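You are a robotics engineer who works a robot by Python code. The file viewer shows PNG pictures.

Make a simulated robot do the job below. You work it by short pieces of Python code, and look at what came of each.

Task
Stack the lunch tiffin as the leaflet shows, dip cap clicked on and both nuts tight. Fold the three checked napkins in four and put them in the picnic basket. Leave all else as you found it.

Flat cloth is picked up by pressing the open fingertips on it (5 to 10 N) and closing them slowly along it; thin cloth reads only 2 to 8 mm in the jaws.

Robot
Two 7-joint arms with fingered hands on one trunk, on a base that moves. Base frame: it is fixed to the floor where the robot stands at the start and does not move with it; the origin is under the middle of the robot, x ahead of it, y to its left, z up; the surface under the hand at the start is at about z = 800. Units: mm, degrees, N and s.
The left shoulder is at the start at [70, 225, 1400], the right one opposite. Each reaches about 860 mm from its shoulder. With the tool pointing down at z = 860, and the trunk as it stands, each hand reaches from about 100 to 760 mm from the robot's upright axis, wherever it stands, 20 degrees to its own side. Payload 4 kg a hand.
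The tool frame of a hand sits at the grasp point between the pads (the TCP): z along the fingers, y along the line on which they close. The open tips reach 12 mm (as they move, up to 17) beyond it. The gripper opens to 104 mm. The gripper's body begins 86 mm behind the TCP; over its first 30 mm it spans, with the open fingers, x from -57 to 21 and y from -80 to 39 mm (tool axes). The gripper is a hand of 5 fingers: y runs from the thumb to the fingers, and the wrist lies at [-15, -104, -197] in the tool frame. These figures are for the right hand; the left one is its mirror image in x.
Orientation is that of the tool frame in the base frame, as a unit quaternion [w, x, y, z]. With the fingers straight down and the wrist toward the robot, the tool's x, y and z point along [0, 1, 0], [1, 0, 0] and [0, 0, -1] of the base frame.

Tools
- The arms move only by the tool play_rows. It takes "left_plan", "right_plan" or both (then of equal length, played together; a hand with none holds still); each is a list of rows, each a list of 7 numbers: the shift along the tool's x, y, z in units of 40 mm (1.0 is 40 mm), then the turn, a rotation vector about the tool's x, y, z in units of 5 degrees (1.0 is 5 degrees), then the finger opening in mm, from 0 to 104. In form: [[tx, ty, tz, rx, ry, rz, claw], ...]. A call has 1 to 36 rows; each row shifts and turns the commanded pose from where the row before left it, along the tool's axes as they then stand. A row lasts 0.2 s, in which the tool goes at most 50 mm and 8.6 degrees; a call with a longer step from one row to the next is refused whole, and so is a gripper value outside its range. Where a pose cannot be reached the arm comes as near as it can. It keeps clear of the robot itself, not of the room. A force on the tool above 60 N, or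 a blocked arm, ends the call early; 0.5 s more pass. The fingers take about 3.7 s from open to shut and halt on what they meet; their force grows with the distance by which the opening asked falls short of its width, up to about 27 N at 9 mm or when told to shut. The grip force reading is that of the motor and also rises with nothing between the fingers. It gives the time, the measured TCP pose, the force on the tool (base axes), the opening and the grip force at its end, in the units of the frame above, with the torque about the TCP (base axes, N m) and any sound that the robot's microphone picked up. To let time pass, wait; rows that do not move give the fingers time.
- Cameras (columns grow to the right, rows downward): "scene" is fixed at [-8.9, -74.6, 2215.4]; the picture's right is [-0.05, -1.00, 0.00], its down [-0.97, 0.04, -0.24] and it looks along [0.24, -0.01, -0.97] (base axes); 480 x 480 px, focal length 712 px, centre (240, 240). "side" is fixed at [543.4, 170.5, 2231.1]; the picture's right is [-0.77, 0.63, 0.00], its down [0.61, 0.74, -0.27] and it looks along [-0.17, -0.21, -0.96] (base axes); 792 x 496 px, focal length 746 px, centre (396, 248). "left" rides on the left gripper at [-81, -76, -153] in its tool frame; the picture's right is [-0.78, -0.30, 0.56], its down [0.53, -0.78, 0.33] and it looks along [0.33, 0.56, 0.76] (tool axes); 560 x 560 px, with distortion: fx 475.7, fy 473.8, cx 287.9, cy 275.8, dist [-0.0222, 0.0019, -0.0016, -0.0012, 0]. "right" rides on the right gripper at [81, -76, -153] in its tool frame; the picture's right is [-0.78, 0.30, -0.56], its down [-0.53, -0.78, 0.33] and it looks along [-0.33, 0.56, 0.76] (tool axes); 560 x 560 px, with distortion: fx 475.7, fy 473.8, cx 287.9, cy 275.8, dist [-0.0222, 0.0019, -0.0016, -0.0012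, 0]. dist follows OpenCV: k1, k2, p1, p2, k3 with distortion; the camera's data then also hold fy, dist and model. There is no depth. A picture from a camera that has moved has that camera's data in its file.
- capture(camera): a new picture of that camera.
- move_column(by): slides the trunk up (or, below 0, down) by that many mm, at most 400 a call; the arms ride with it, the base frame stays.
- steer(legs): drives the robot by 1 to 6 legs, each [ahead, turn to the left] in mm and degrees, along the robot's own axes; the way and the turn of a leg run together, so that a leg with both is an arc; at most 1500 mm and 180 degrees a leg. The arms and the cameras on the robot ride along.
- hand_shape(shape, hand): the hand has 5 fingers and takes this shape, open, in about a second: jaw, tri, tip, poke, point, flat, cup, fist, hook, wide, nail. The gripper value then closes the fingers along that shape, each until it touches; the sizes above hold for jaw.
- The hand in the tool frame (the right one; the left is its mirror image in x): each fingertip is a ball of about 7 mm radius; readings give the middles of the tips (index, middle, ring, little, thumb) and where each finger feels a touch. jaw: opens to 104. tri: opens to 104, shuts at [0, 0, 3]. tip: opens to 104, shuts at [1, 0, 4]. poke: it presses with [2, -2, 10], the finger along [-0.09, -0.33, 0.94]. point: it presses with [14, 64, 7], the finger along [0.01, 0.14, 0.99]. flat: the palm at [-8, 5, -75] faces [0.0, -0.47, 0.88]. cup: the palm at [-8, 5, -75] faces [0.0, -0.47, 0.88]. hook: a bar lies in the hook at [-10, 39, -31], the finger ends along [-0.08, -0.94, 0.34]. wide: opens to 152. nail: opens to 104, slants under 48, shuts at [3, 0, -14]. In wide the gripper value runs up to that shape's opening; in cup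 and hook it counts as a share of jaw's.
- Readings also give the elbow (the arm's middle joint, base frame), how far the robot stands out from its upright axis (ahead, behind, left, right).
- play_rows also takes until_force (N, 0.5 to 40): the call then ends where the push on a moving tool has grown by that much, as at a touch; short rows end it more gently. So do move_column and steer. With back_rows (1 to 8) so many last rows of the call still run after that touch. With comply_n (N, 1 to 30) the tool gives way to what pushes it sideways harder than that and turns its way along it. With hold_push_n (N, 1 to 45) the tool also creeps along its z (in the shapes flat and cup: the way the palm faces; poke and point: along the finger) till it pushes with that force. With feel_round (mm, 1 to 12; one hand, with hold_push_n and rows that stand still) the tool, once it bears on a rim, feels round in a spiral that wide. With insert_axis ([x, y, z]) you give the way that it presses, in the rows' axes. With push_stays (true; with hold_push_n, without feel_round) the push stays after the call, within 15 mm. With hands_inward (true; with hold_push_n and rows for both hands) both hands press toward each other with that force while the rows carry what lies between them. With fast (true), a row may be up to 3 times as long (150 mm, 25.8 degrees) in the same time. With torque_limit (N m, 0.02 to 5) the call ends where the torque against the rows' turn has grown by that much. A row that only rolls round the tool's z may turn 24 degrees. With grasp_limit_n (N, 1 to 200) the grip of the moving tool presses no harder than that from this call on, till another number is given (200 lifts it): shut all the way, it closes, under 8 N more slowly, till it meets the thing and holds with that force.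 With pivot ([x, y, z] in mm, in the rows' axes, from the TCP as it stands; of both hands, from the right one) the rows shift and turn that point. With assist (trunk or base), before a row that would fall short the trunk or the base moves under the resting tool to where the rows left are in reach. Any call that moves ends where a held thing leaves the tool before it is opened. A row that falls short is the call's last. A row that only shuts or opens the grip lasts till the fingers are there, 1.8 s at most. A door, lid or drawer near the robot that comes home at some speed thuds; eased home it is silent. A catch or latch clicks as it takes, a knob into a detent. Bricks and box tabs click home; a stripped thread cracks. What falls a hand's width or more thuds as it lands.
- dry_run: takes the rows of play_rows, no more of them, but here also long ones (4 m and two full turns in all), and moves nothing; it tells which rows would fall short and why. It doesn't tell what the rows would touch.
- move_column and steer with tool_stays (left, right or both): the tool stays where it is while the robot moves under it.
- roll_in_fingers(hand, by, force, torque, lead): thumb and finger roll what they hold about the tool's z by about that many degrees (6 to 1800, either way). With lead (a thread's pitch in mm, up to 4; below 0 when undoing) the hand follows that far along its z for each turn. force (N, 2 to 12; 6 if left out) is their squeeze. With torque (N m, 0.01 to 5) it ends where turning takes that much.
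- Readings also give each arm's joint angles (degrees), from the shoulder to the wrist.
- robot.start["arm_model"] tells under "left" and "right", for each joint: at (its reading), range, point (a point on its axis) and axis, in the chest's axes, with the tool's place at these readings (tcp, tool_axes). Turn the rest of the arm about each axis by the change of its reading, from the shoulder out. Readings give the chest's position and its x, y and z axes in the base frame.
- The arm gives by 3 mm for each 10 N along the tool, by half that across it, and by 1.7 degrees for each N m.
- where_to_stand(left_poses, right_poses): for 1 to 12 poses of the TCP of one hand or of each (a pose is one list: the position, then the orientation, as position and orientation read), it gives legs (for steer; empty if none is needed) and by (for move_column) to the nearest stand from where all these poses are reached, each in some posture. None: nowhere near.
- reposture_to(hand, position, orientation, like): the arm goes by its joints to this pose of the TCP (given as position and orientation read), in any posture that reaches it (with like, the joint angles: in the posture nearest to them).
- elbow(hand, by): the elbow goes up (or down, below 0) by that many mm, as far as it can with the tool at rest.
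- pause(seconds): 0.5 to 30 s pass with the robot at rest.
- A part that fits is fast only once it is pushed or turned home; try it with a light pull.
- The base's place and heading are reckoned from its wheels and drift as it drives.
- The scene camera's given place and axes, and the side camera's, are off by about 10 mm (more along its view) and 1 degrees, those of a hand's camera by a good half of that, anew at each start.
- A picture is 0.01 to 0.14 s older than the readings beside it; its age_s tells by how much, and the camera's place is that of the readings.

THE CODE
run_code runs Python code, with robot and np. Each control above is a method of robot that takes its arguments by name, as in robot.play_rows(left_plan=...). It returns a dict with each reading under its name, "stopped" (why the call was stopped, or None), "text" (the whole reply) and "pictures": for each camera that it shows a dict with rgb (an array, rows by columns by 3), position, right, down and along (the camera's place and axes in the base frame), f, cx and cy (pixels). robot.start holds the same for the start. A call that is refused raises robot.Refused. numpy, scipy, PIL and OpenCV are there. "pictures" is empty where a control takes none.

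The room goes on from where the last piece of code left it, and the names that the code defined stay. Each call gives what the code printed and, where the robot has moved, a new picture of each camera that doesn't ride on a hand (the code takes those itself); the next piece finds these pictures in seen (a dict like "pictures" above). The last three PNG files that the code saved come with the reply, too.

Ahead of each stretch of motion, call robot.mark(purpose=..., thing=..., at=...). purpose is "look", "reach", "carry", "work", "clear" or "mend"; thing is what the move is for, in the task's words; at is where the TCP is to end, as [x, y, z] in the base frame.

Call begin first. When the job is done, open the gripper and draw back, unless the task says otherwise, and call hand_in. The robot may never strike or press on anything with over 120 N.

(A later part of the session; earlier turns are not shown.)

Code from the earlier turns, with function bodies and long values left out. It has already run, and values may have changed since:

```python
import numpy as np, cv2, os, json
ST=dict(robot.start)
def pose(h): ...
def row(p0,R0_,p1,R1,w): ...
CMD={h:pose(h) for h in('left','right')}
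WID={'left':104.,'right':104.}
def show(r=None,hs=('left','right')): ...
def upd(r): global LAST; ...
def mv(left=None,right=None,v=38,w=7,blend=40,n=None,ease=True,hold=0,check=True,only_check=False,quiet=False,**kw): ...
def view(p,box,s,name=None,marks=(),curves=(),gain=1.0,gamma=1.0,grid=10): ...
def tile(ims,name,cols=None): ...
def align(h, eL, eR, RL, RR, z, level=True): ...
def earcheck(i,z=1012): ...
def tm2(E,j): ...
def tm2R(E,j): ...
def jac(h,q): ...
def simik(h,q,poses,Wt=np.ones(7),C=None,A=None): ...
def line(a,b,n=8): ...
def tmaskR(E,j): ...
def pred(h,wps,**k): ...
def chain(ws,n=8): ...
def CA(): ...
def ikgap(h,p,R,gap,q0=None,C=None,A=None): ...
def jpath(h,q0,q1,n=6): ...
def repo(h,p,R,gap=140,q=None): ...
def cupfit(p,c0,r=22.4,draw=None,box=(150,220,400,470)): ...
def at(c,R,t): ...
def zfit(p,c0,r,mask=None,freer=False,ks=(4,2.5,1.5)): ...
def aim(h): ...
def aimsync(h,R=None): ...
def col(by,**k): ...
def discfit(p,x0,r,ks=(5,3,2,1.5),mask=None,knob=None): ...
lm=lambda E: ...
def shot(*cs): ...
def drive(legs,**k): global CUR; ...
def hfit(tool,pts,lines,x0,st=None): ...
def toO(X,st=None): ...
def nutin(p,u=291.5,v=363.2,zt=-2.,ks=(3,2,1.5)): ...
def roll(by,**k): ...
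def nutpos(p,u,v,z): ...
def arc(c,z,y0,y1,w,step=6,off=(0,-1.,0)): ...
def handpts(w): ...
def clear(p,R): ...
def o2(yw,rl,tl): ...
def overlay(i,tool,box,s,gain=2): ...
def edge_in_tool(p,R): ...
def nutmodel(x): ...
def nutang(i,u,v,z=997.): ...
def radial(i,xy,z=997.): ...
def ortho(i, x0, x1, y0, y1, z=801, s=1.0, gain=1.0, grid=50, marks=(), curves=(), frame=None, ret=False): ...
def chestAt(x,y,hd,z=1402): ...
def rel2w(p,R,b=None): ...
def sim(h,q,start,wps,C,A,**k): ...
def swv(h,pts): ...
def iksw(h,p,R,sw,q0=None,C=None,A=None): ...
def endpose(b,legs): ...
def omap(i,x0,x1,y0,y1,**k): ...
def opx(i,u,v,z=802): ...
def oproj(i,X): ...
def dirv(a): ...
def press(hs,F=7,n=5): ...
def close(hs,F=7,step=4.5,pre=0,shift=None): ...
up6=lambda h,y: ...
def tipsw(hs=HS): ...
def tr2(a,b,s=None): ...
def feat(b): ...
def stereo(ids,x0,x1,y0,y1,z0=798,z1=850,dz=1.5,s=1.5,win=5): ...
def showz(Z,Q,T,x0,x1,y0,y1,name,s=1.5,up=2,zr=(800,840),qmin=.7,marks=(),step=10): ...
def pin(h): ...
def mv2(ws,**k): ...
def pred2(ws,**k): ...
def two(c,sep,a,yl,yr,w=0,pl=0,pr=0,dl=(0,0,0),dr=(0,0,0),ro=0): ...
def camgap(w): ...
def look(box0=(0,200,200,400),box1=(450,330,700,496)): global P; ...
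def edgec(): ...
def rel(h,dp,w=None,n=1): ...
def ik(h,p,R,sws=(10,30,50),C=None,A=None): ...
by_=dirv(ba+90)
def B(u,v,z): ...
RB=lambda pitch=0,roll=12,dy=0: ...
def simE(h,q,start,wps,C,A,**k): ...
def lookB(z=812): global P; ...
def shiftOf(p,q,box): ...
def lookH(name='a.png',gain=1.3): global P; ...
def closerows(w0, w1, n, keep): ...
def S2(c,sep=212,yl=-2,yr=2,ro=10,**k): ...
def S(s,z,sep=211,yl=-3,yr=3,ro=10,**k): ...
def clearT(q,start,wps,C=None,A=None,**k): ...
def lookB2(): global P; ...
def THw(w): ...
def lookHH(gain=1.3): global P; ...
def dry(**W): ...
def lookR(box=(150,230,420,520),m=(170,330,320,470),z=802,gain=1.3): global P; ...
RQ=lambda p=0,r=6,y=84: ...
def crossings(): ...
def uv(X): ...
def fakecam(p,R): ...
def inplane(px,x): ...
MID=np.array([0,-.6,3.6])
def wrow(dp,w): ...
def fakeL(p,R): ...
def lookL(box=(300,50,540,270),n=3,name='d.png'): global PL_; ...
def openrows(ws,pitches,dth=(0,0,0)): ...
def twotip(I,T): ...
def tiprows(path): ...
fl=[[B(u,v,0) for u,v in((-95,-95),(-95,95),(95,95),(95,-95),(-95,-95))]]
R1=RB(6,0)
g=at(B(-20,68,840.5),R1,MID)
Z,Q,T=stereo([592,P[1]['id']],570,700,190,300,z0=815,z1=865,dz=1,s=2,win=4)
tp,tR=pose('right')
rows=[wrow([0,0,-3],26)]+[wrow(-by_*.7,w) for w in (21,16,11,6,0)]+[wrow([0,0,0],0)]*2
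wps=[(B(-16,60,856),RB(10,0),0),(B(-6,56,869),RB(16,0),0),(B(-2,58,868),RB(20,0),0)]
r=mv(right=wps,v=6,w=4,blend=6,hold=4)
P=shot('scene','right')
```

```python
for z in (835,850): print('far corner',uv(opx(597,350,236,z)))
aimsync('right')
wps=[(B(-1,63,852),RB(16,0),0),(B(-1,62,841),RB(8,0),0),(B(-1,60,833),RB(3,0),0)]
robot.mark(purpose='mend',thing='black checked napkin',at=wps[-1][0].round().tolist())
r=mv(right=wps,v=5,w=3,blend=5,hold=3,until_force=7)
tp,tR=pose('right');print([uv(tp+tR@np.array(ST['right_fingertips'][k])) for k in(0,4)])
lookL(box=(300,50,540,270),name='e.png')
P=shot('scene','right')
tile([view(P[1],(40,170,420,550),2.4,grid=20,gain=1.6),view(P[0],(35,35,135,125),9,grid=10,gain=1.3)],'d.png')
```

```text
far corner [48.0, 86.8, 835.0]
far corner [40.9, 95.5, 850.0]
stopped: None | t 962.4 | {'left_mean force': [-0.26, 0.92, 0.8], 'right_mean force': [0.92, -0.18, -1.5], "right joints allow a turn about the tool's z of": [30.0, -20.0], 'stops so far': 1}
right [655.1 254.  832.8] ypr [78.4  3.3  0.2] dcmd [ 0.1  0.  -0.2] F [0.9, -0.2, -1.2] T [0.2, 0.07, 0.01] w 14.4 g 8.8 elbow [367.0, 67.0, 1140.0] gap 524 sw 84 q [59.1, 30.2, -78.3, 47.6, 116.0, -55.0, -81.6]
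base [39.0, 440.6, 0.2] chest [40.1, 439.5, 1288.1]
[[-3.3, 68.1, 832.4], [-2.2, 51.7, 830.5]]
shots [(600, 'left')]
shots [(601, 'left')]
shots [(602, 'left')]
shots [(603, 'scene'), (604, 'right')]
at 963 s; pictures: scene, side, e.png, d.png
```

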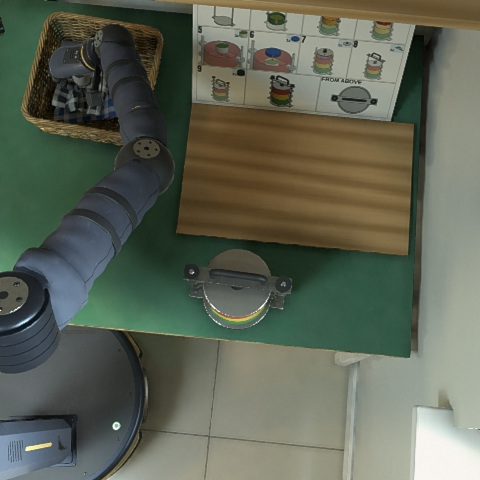

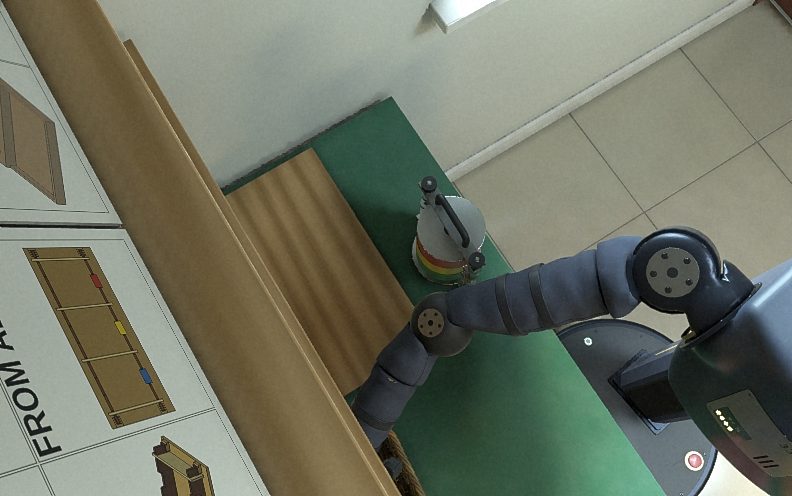

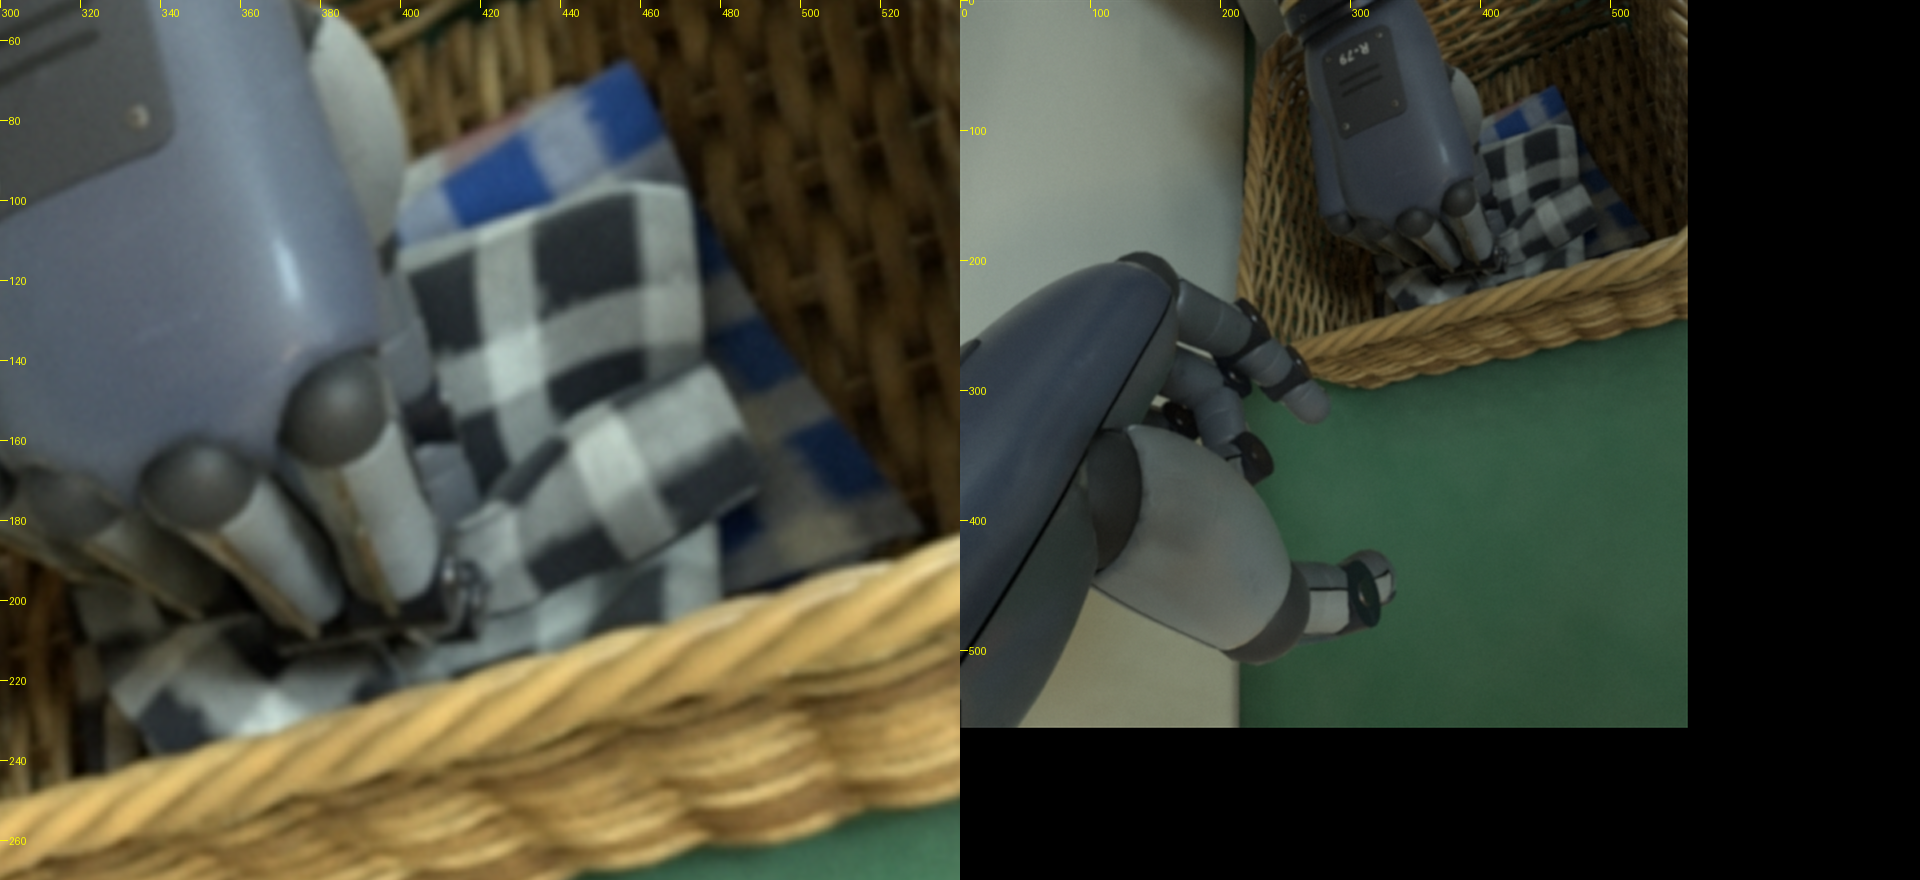

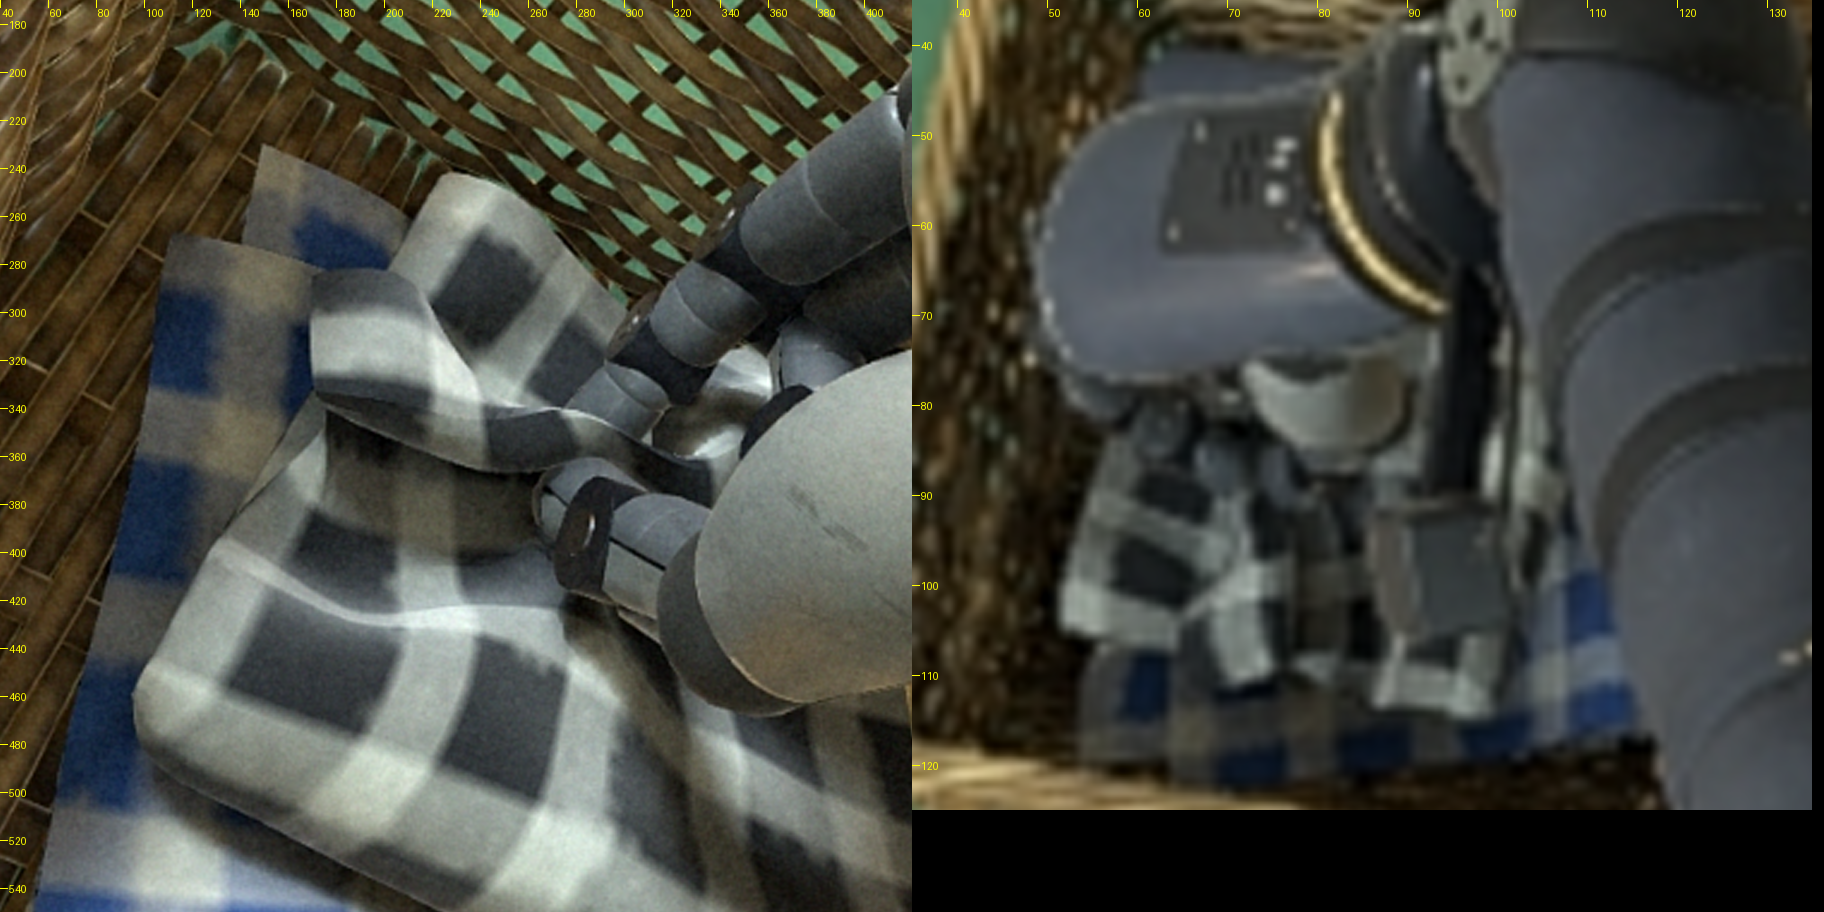

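```python
aimsync('right')
IX=B(-3,69,829.5)
p,R=CMD['right'];rows=[]
seq=[(16.5,0,2.5),(22,18,2),(27.5,18,1.5),(33,18,1),(37,22,1),(42,27,1),(47,32,1),(52,37,1),(57,42,1),(57,42,1),(57,42,1)]
for d_,w,pt in seq:
    R1=RB(pt,0);p1=at(IX,R1,np.array([0,d_/2-.5,3.4]));rows.append(row(p,R,p1,R1,float(w)));p,R=p1,R1
robot.mark(purpose='mend',thing='black checked napkin',at=p.round().tolist())
r=upd(robot.play_rows(right_plan=rows[:1]))
r=upd(robot.play_rows(right_plan=rows[1:],grasp_limit_n=200));WID['right']=42;aimsync('right');show(r,('right',))
tp,tR=pose('right');print([uv(tp+tR@np.array(ST['right_fingertips'][k])) for k in(0,4)])
lookL(box=(300,50,540,270),name='e.png')
P=shot('scene','right')
tile([view(P[1],(40,170,420,550),2.4,grid=20,gain=1.6),view(P[0],(35,35,135,125),9,grid=10,gain=1.3)],'d.png')
```

```text
stopped: None | t 965.4 | {'left_mean force': [-0.27, 0.93, 0.76], 'right_mean force': [1.19, 0.79, -1.93], "right joints allow a turn about the tool's z of": [30.0, -20.0], 'stops so far': 1}
right [648.8 235.8 832. ] ypr [78.7  1.2  0.1] dcmd [-0.3 -0.6 -0.4] F [1.1, 1.0, -2.0] T [0.04, 0.19, 0.08] w 42.8 g 0.0 elbow [362.0, 57.0, 1143.0] gap 514 sw 85 q [59.2, 32.1, -78.7, 49.3, 114.4, -55.7, -80.6]
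base [39.0, 440.6, 0.2] chest [40.1, 439.4, 1288.2]
[[-3.8, 69.6, 828.0], [-3.1, 12.5, 828.6]]
shots [(605, 'left')]
shots [(606, 'left')]
shots [(607, 'left')]
shots [(608, 'scene'), (609, 'right')]
at 965 s; pictures: scene, side, e.png, d.png
```

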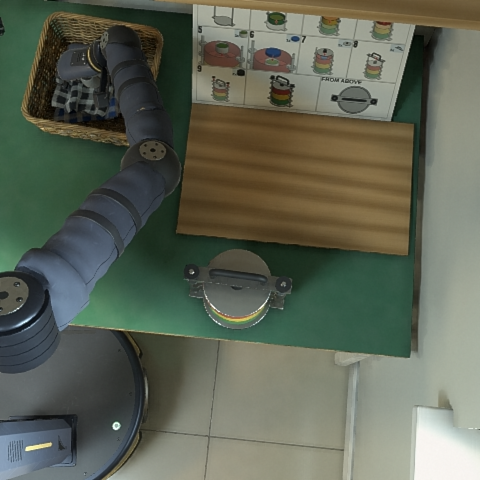

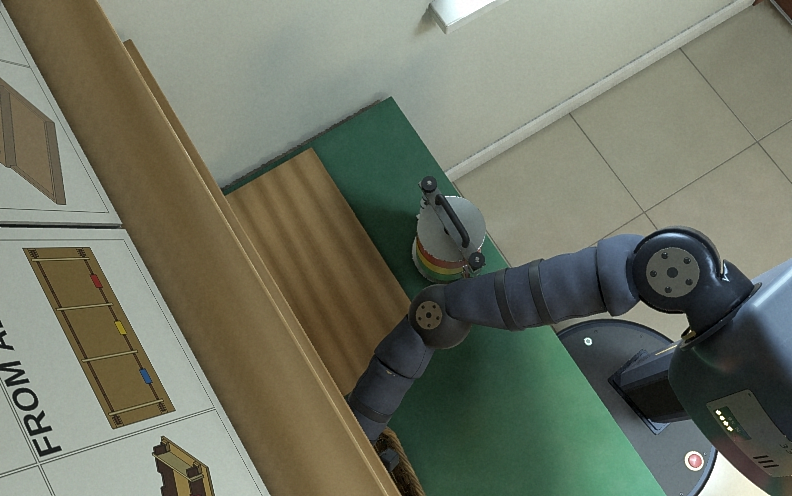

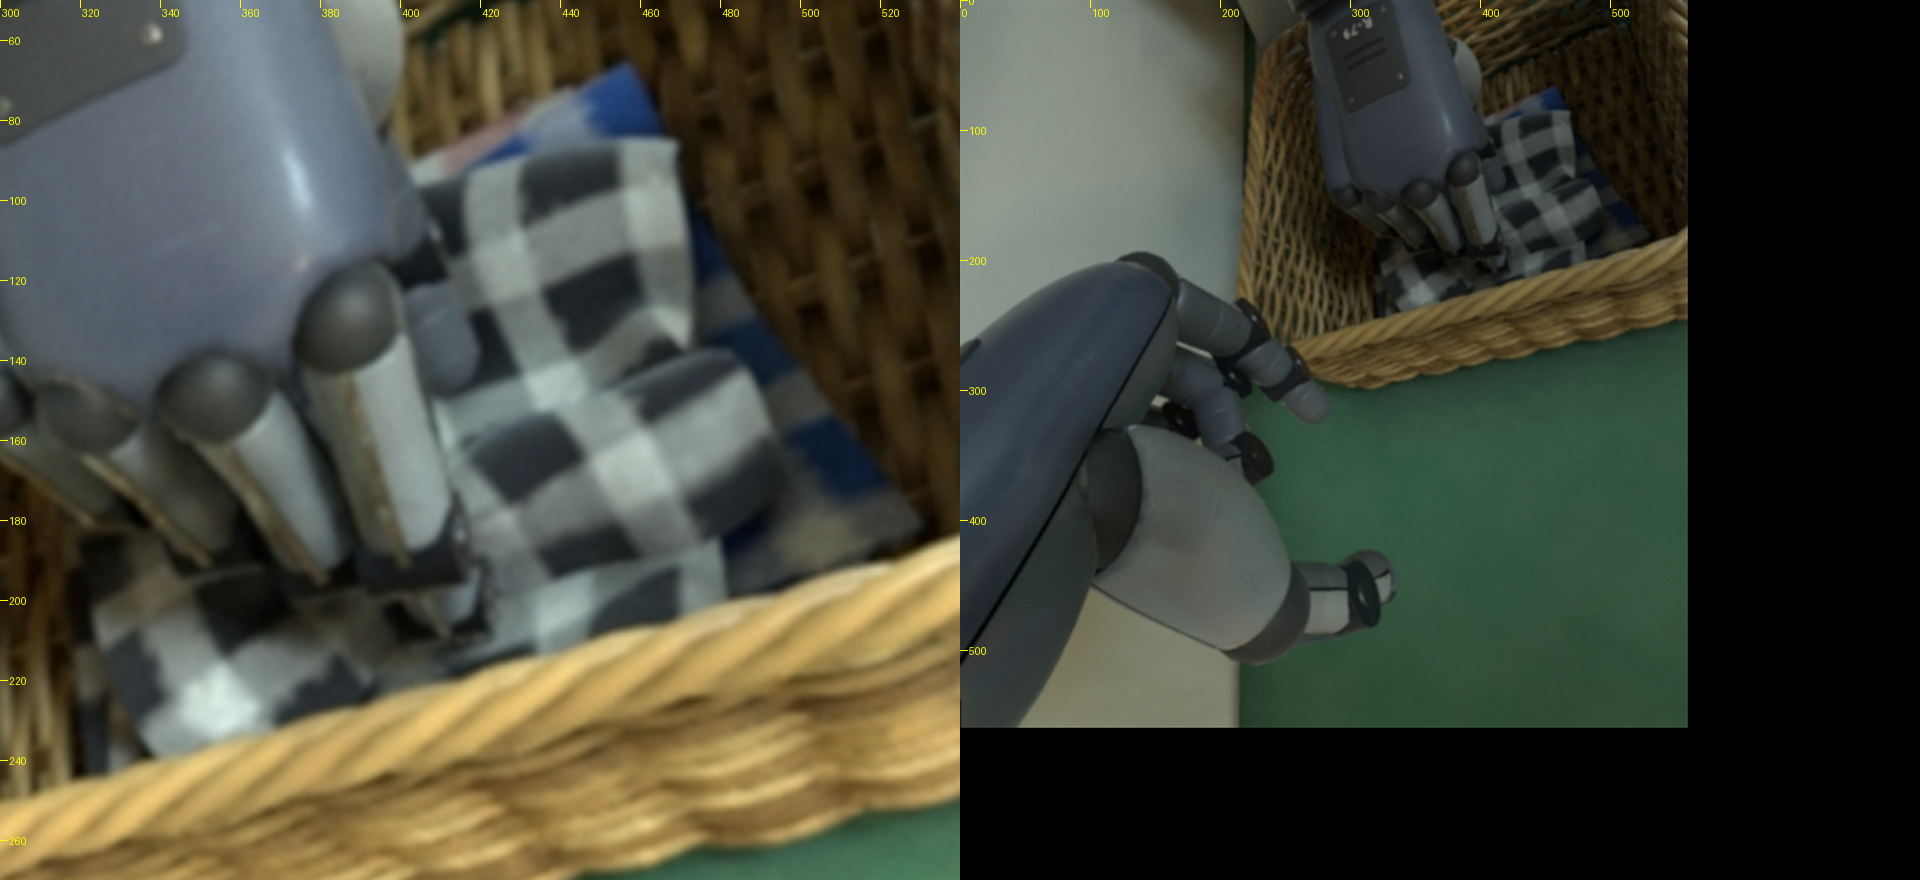

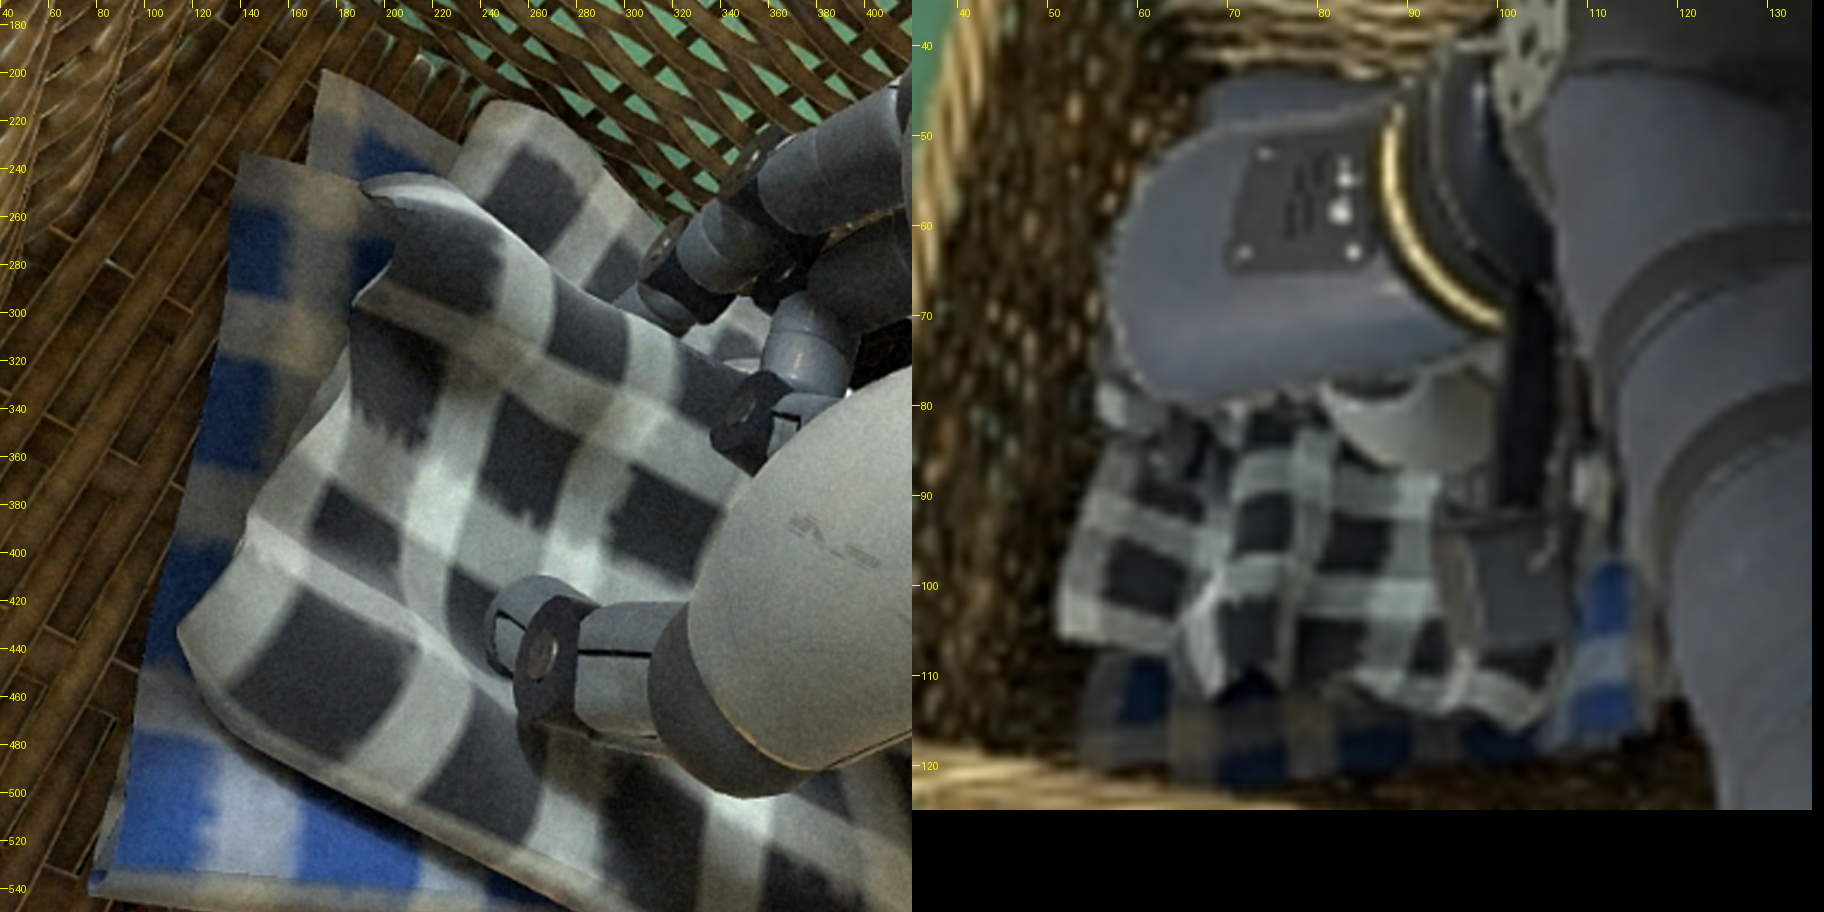

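```python
aimsync('right');tp,tR=pose('right')
robot.mark(purpose='mend',thing='black checked napkin',at=(tp+by_*10+[0,0,-2]).round().tolist())
r=upd(robot.play_rows(right_plan=[wrow([0,0,-1.4],42)]*2+[wrow([0,0,0],42)]*2));print(ST['right_wrist_force'],r.get('right_mean force'))
rows=[wrow(by_*2.,w) for w in (46,50,54,58,62)]+[wrow([0,0,0],62)]*2
r=upd(robot.play_rows(right_plan=rows));WID['right']=62;aimsync('right');show(r,('right',))
tp,tR=pose('right');print([uv(tp+tR@np.array(ST['right_fingertips'][k])) for k in(0,4)])
lookL(box=(300,50,540,270),name='e.png')
P=shot('scene','right')
tile([view(P[1],(40,170,420,550),2.4,grid=20,gain=1.6),view(P[0],(35,35,135,125),9,grid=10,gain=1.3)],'d.png')
```

```text
[1.1, -0.6, -2.5] [0.98, -0.55, -2.51]
stopped: None | t 967.8 | {'left_mean force': [-0.26, 0.95, 0.75], 'right_mean force': [0.3, 0.85, -0.55], "right joints allow a turn about the tool's z of": [30.0, -20.0], 'stops so far': 1}
right [651.3 245.6 829.4] ypr [78.7  1.2  0.1] dcmd [ 0.2 -0.6 -0.1] F [0.3, 0.8, -0.4] T [0.03, 0.13, -0.14] w 60.2 g 0.1 elbow [365.0, 64.0, 1141.0] gap 521 sw 84 q [59.2, 30.7, -78.6, 48.3, 113.8, -55.4, -80.2]
base [39.0, 440.6, 0.2] chest [40.2, 439.4, 1288.1]
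[[-2.8, 89.5, 826.4], [-2.5, 12.3, 826.2]]
shots [(610, 'left')]
shots [(611, 'left')]
shots [(612, 'left')]
shots [(613, 'scene'), (614, 'right')]
at 968 s; pictures: scene, side, e.png, d.png
```

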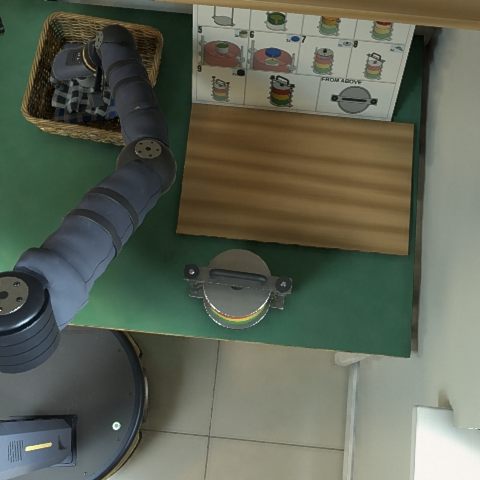

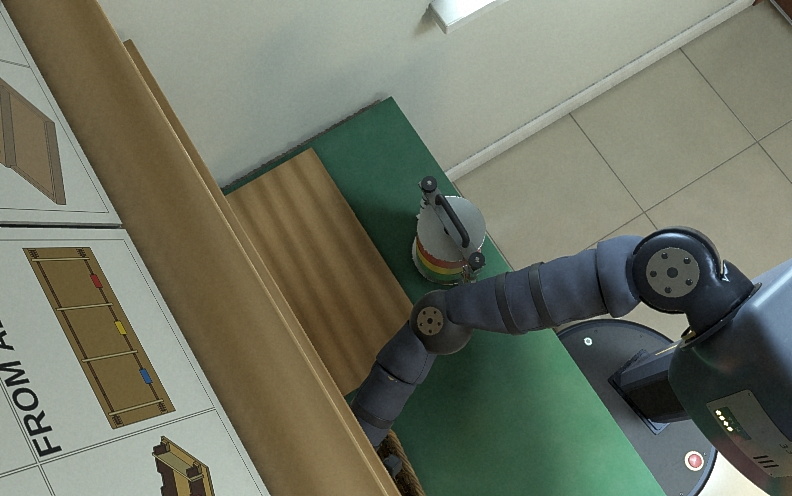

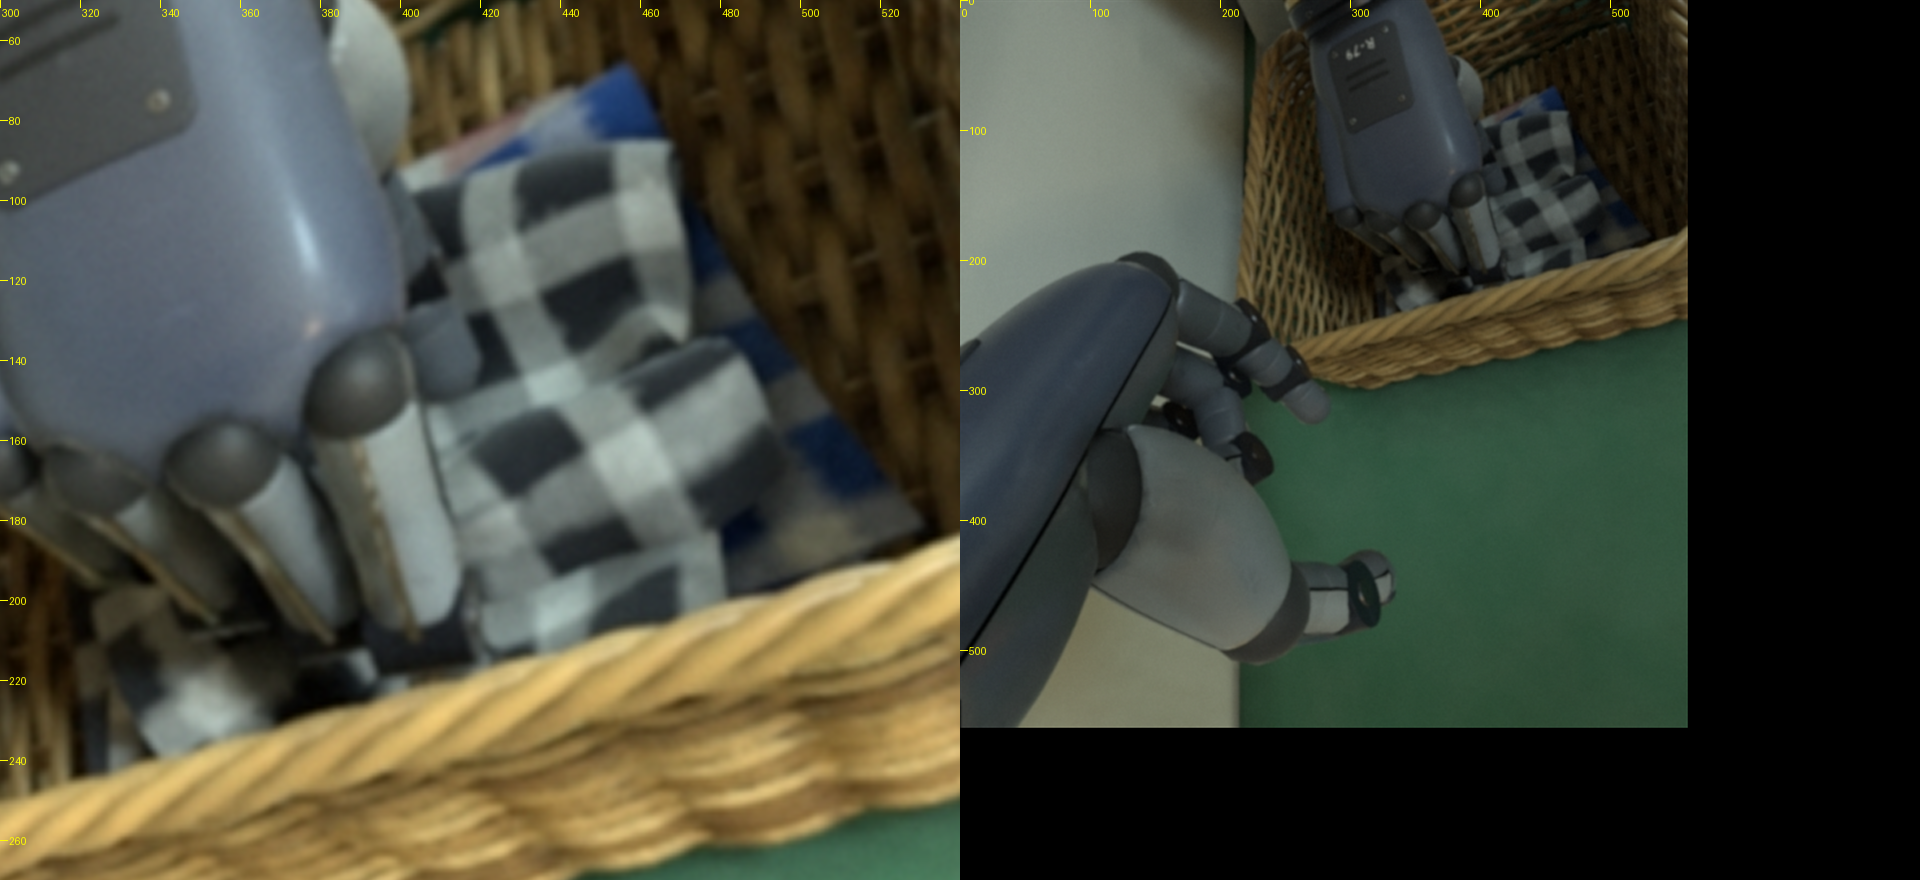

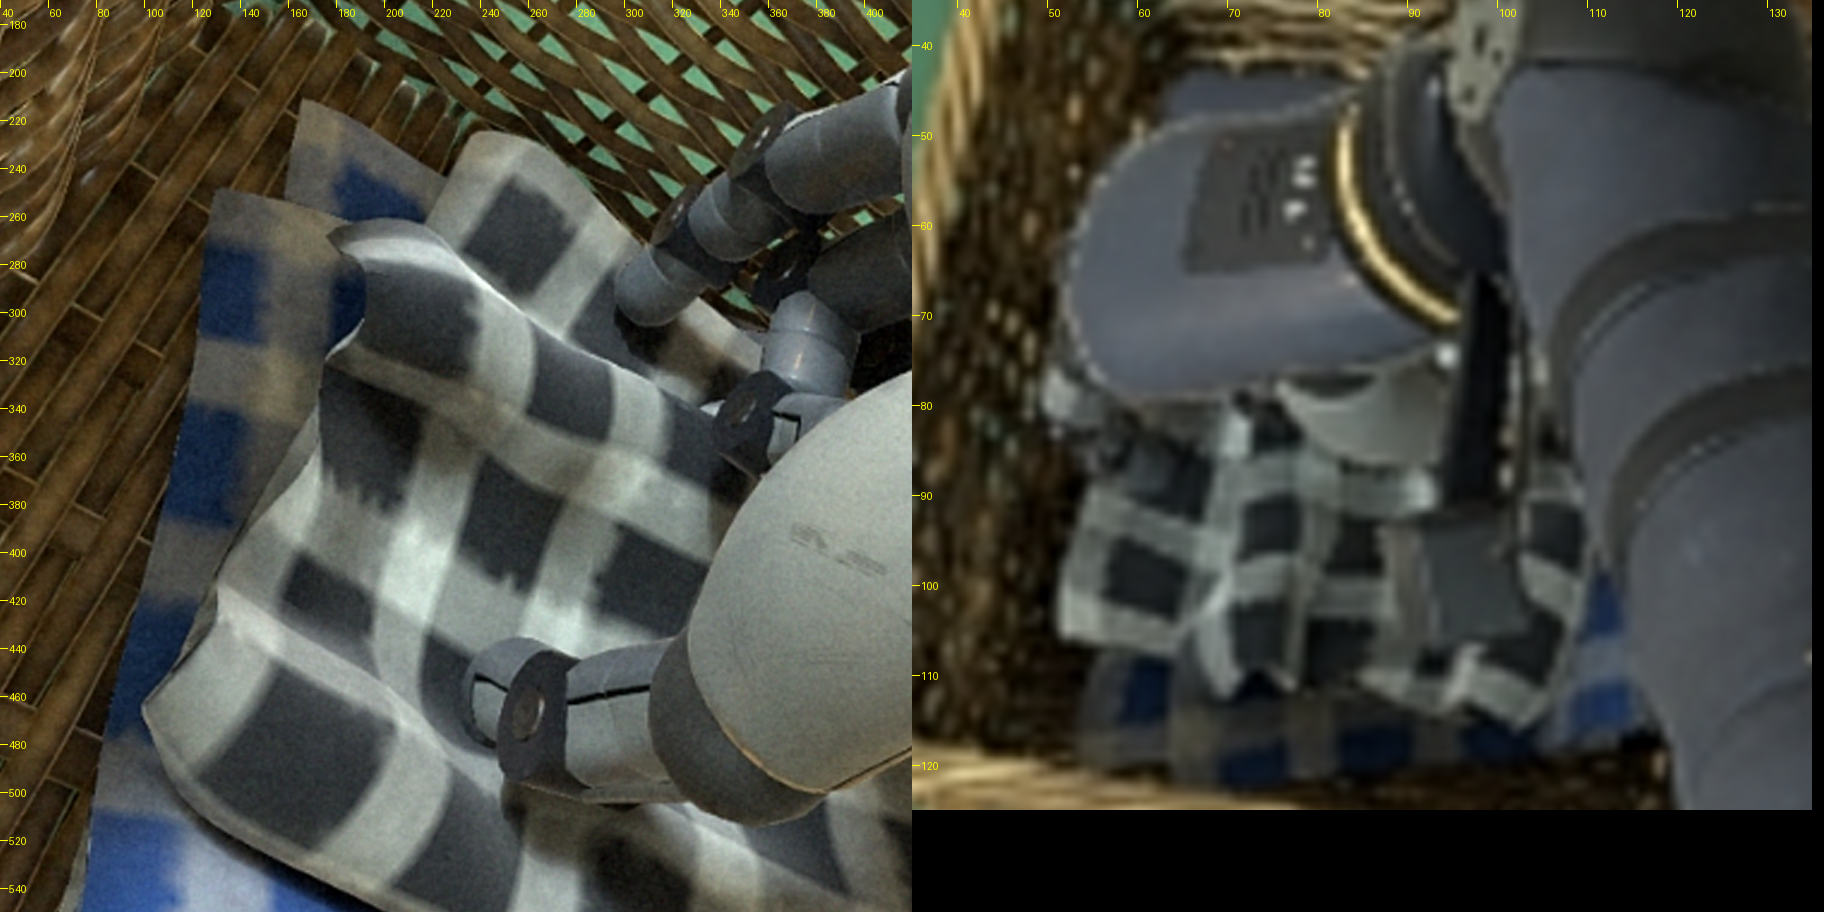

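```python
aimsync('right')
wps=[(B(-2,50,850),RB(2,0),62),(B(-8,35,915),RB(14,0),62)]
robot.mark(purpose='clear',thing='black checked napkin',at=wps[-1][0].round().tolist())
r=mv(right=wps,v=14,w=5,blend=10,hold=1)
lookL(box=(300,50,540,270),name='e.png')
P=shot('scene','right')
tile([view(P[1],(0,180,380,560),2.4,grid=20,gain=1.6),view(P[0],(35,35,135,125),9,grid=10,gain=1.3)],'d.png')
```

```text
stopped: None | t 969.7 | {"right joints allow a turn about the tool's z of": [40.0, -50.0], 'stops so far': 1}
right [643.7 230.7 915.1] ypr [78.2 14.  -0.2] dcmd [ 0.6 -0.2  0.1] F [1.1, 0.3, -1.9] T [0.08, 0.13, -0.02] w 60.6 g 0.1 elbow [337.0, 11.0, 1160.0] gap 465 sw 81 q [58.7, 41.6, -70.9, 60.4, 123.2, -59.3, -81.8]
base [39.0, 440.6, 0.2] chest [40.0, 439.3, 1288.7]
shots [(615, 'left')]
shots [(616, 'left')]
shots [(617, 'left')]
shots [(618, 'scene'), (619, 'right')]
at 970 s; pictures: scene, side, e.png, d.png
```

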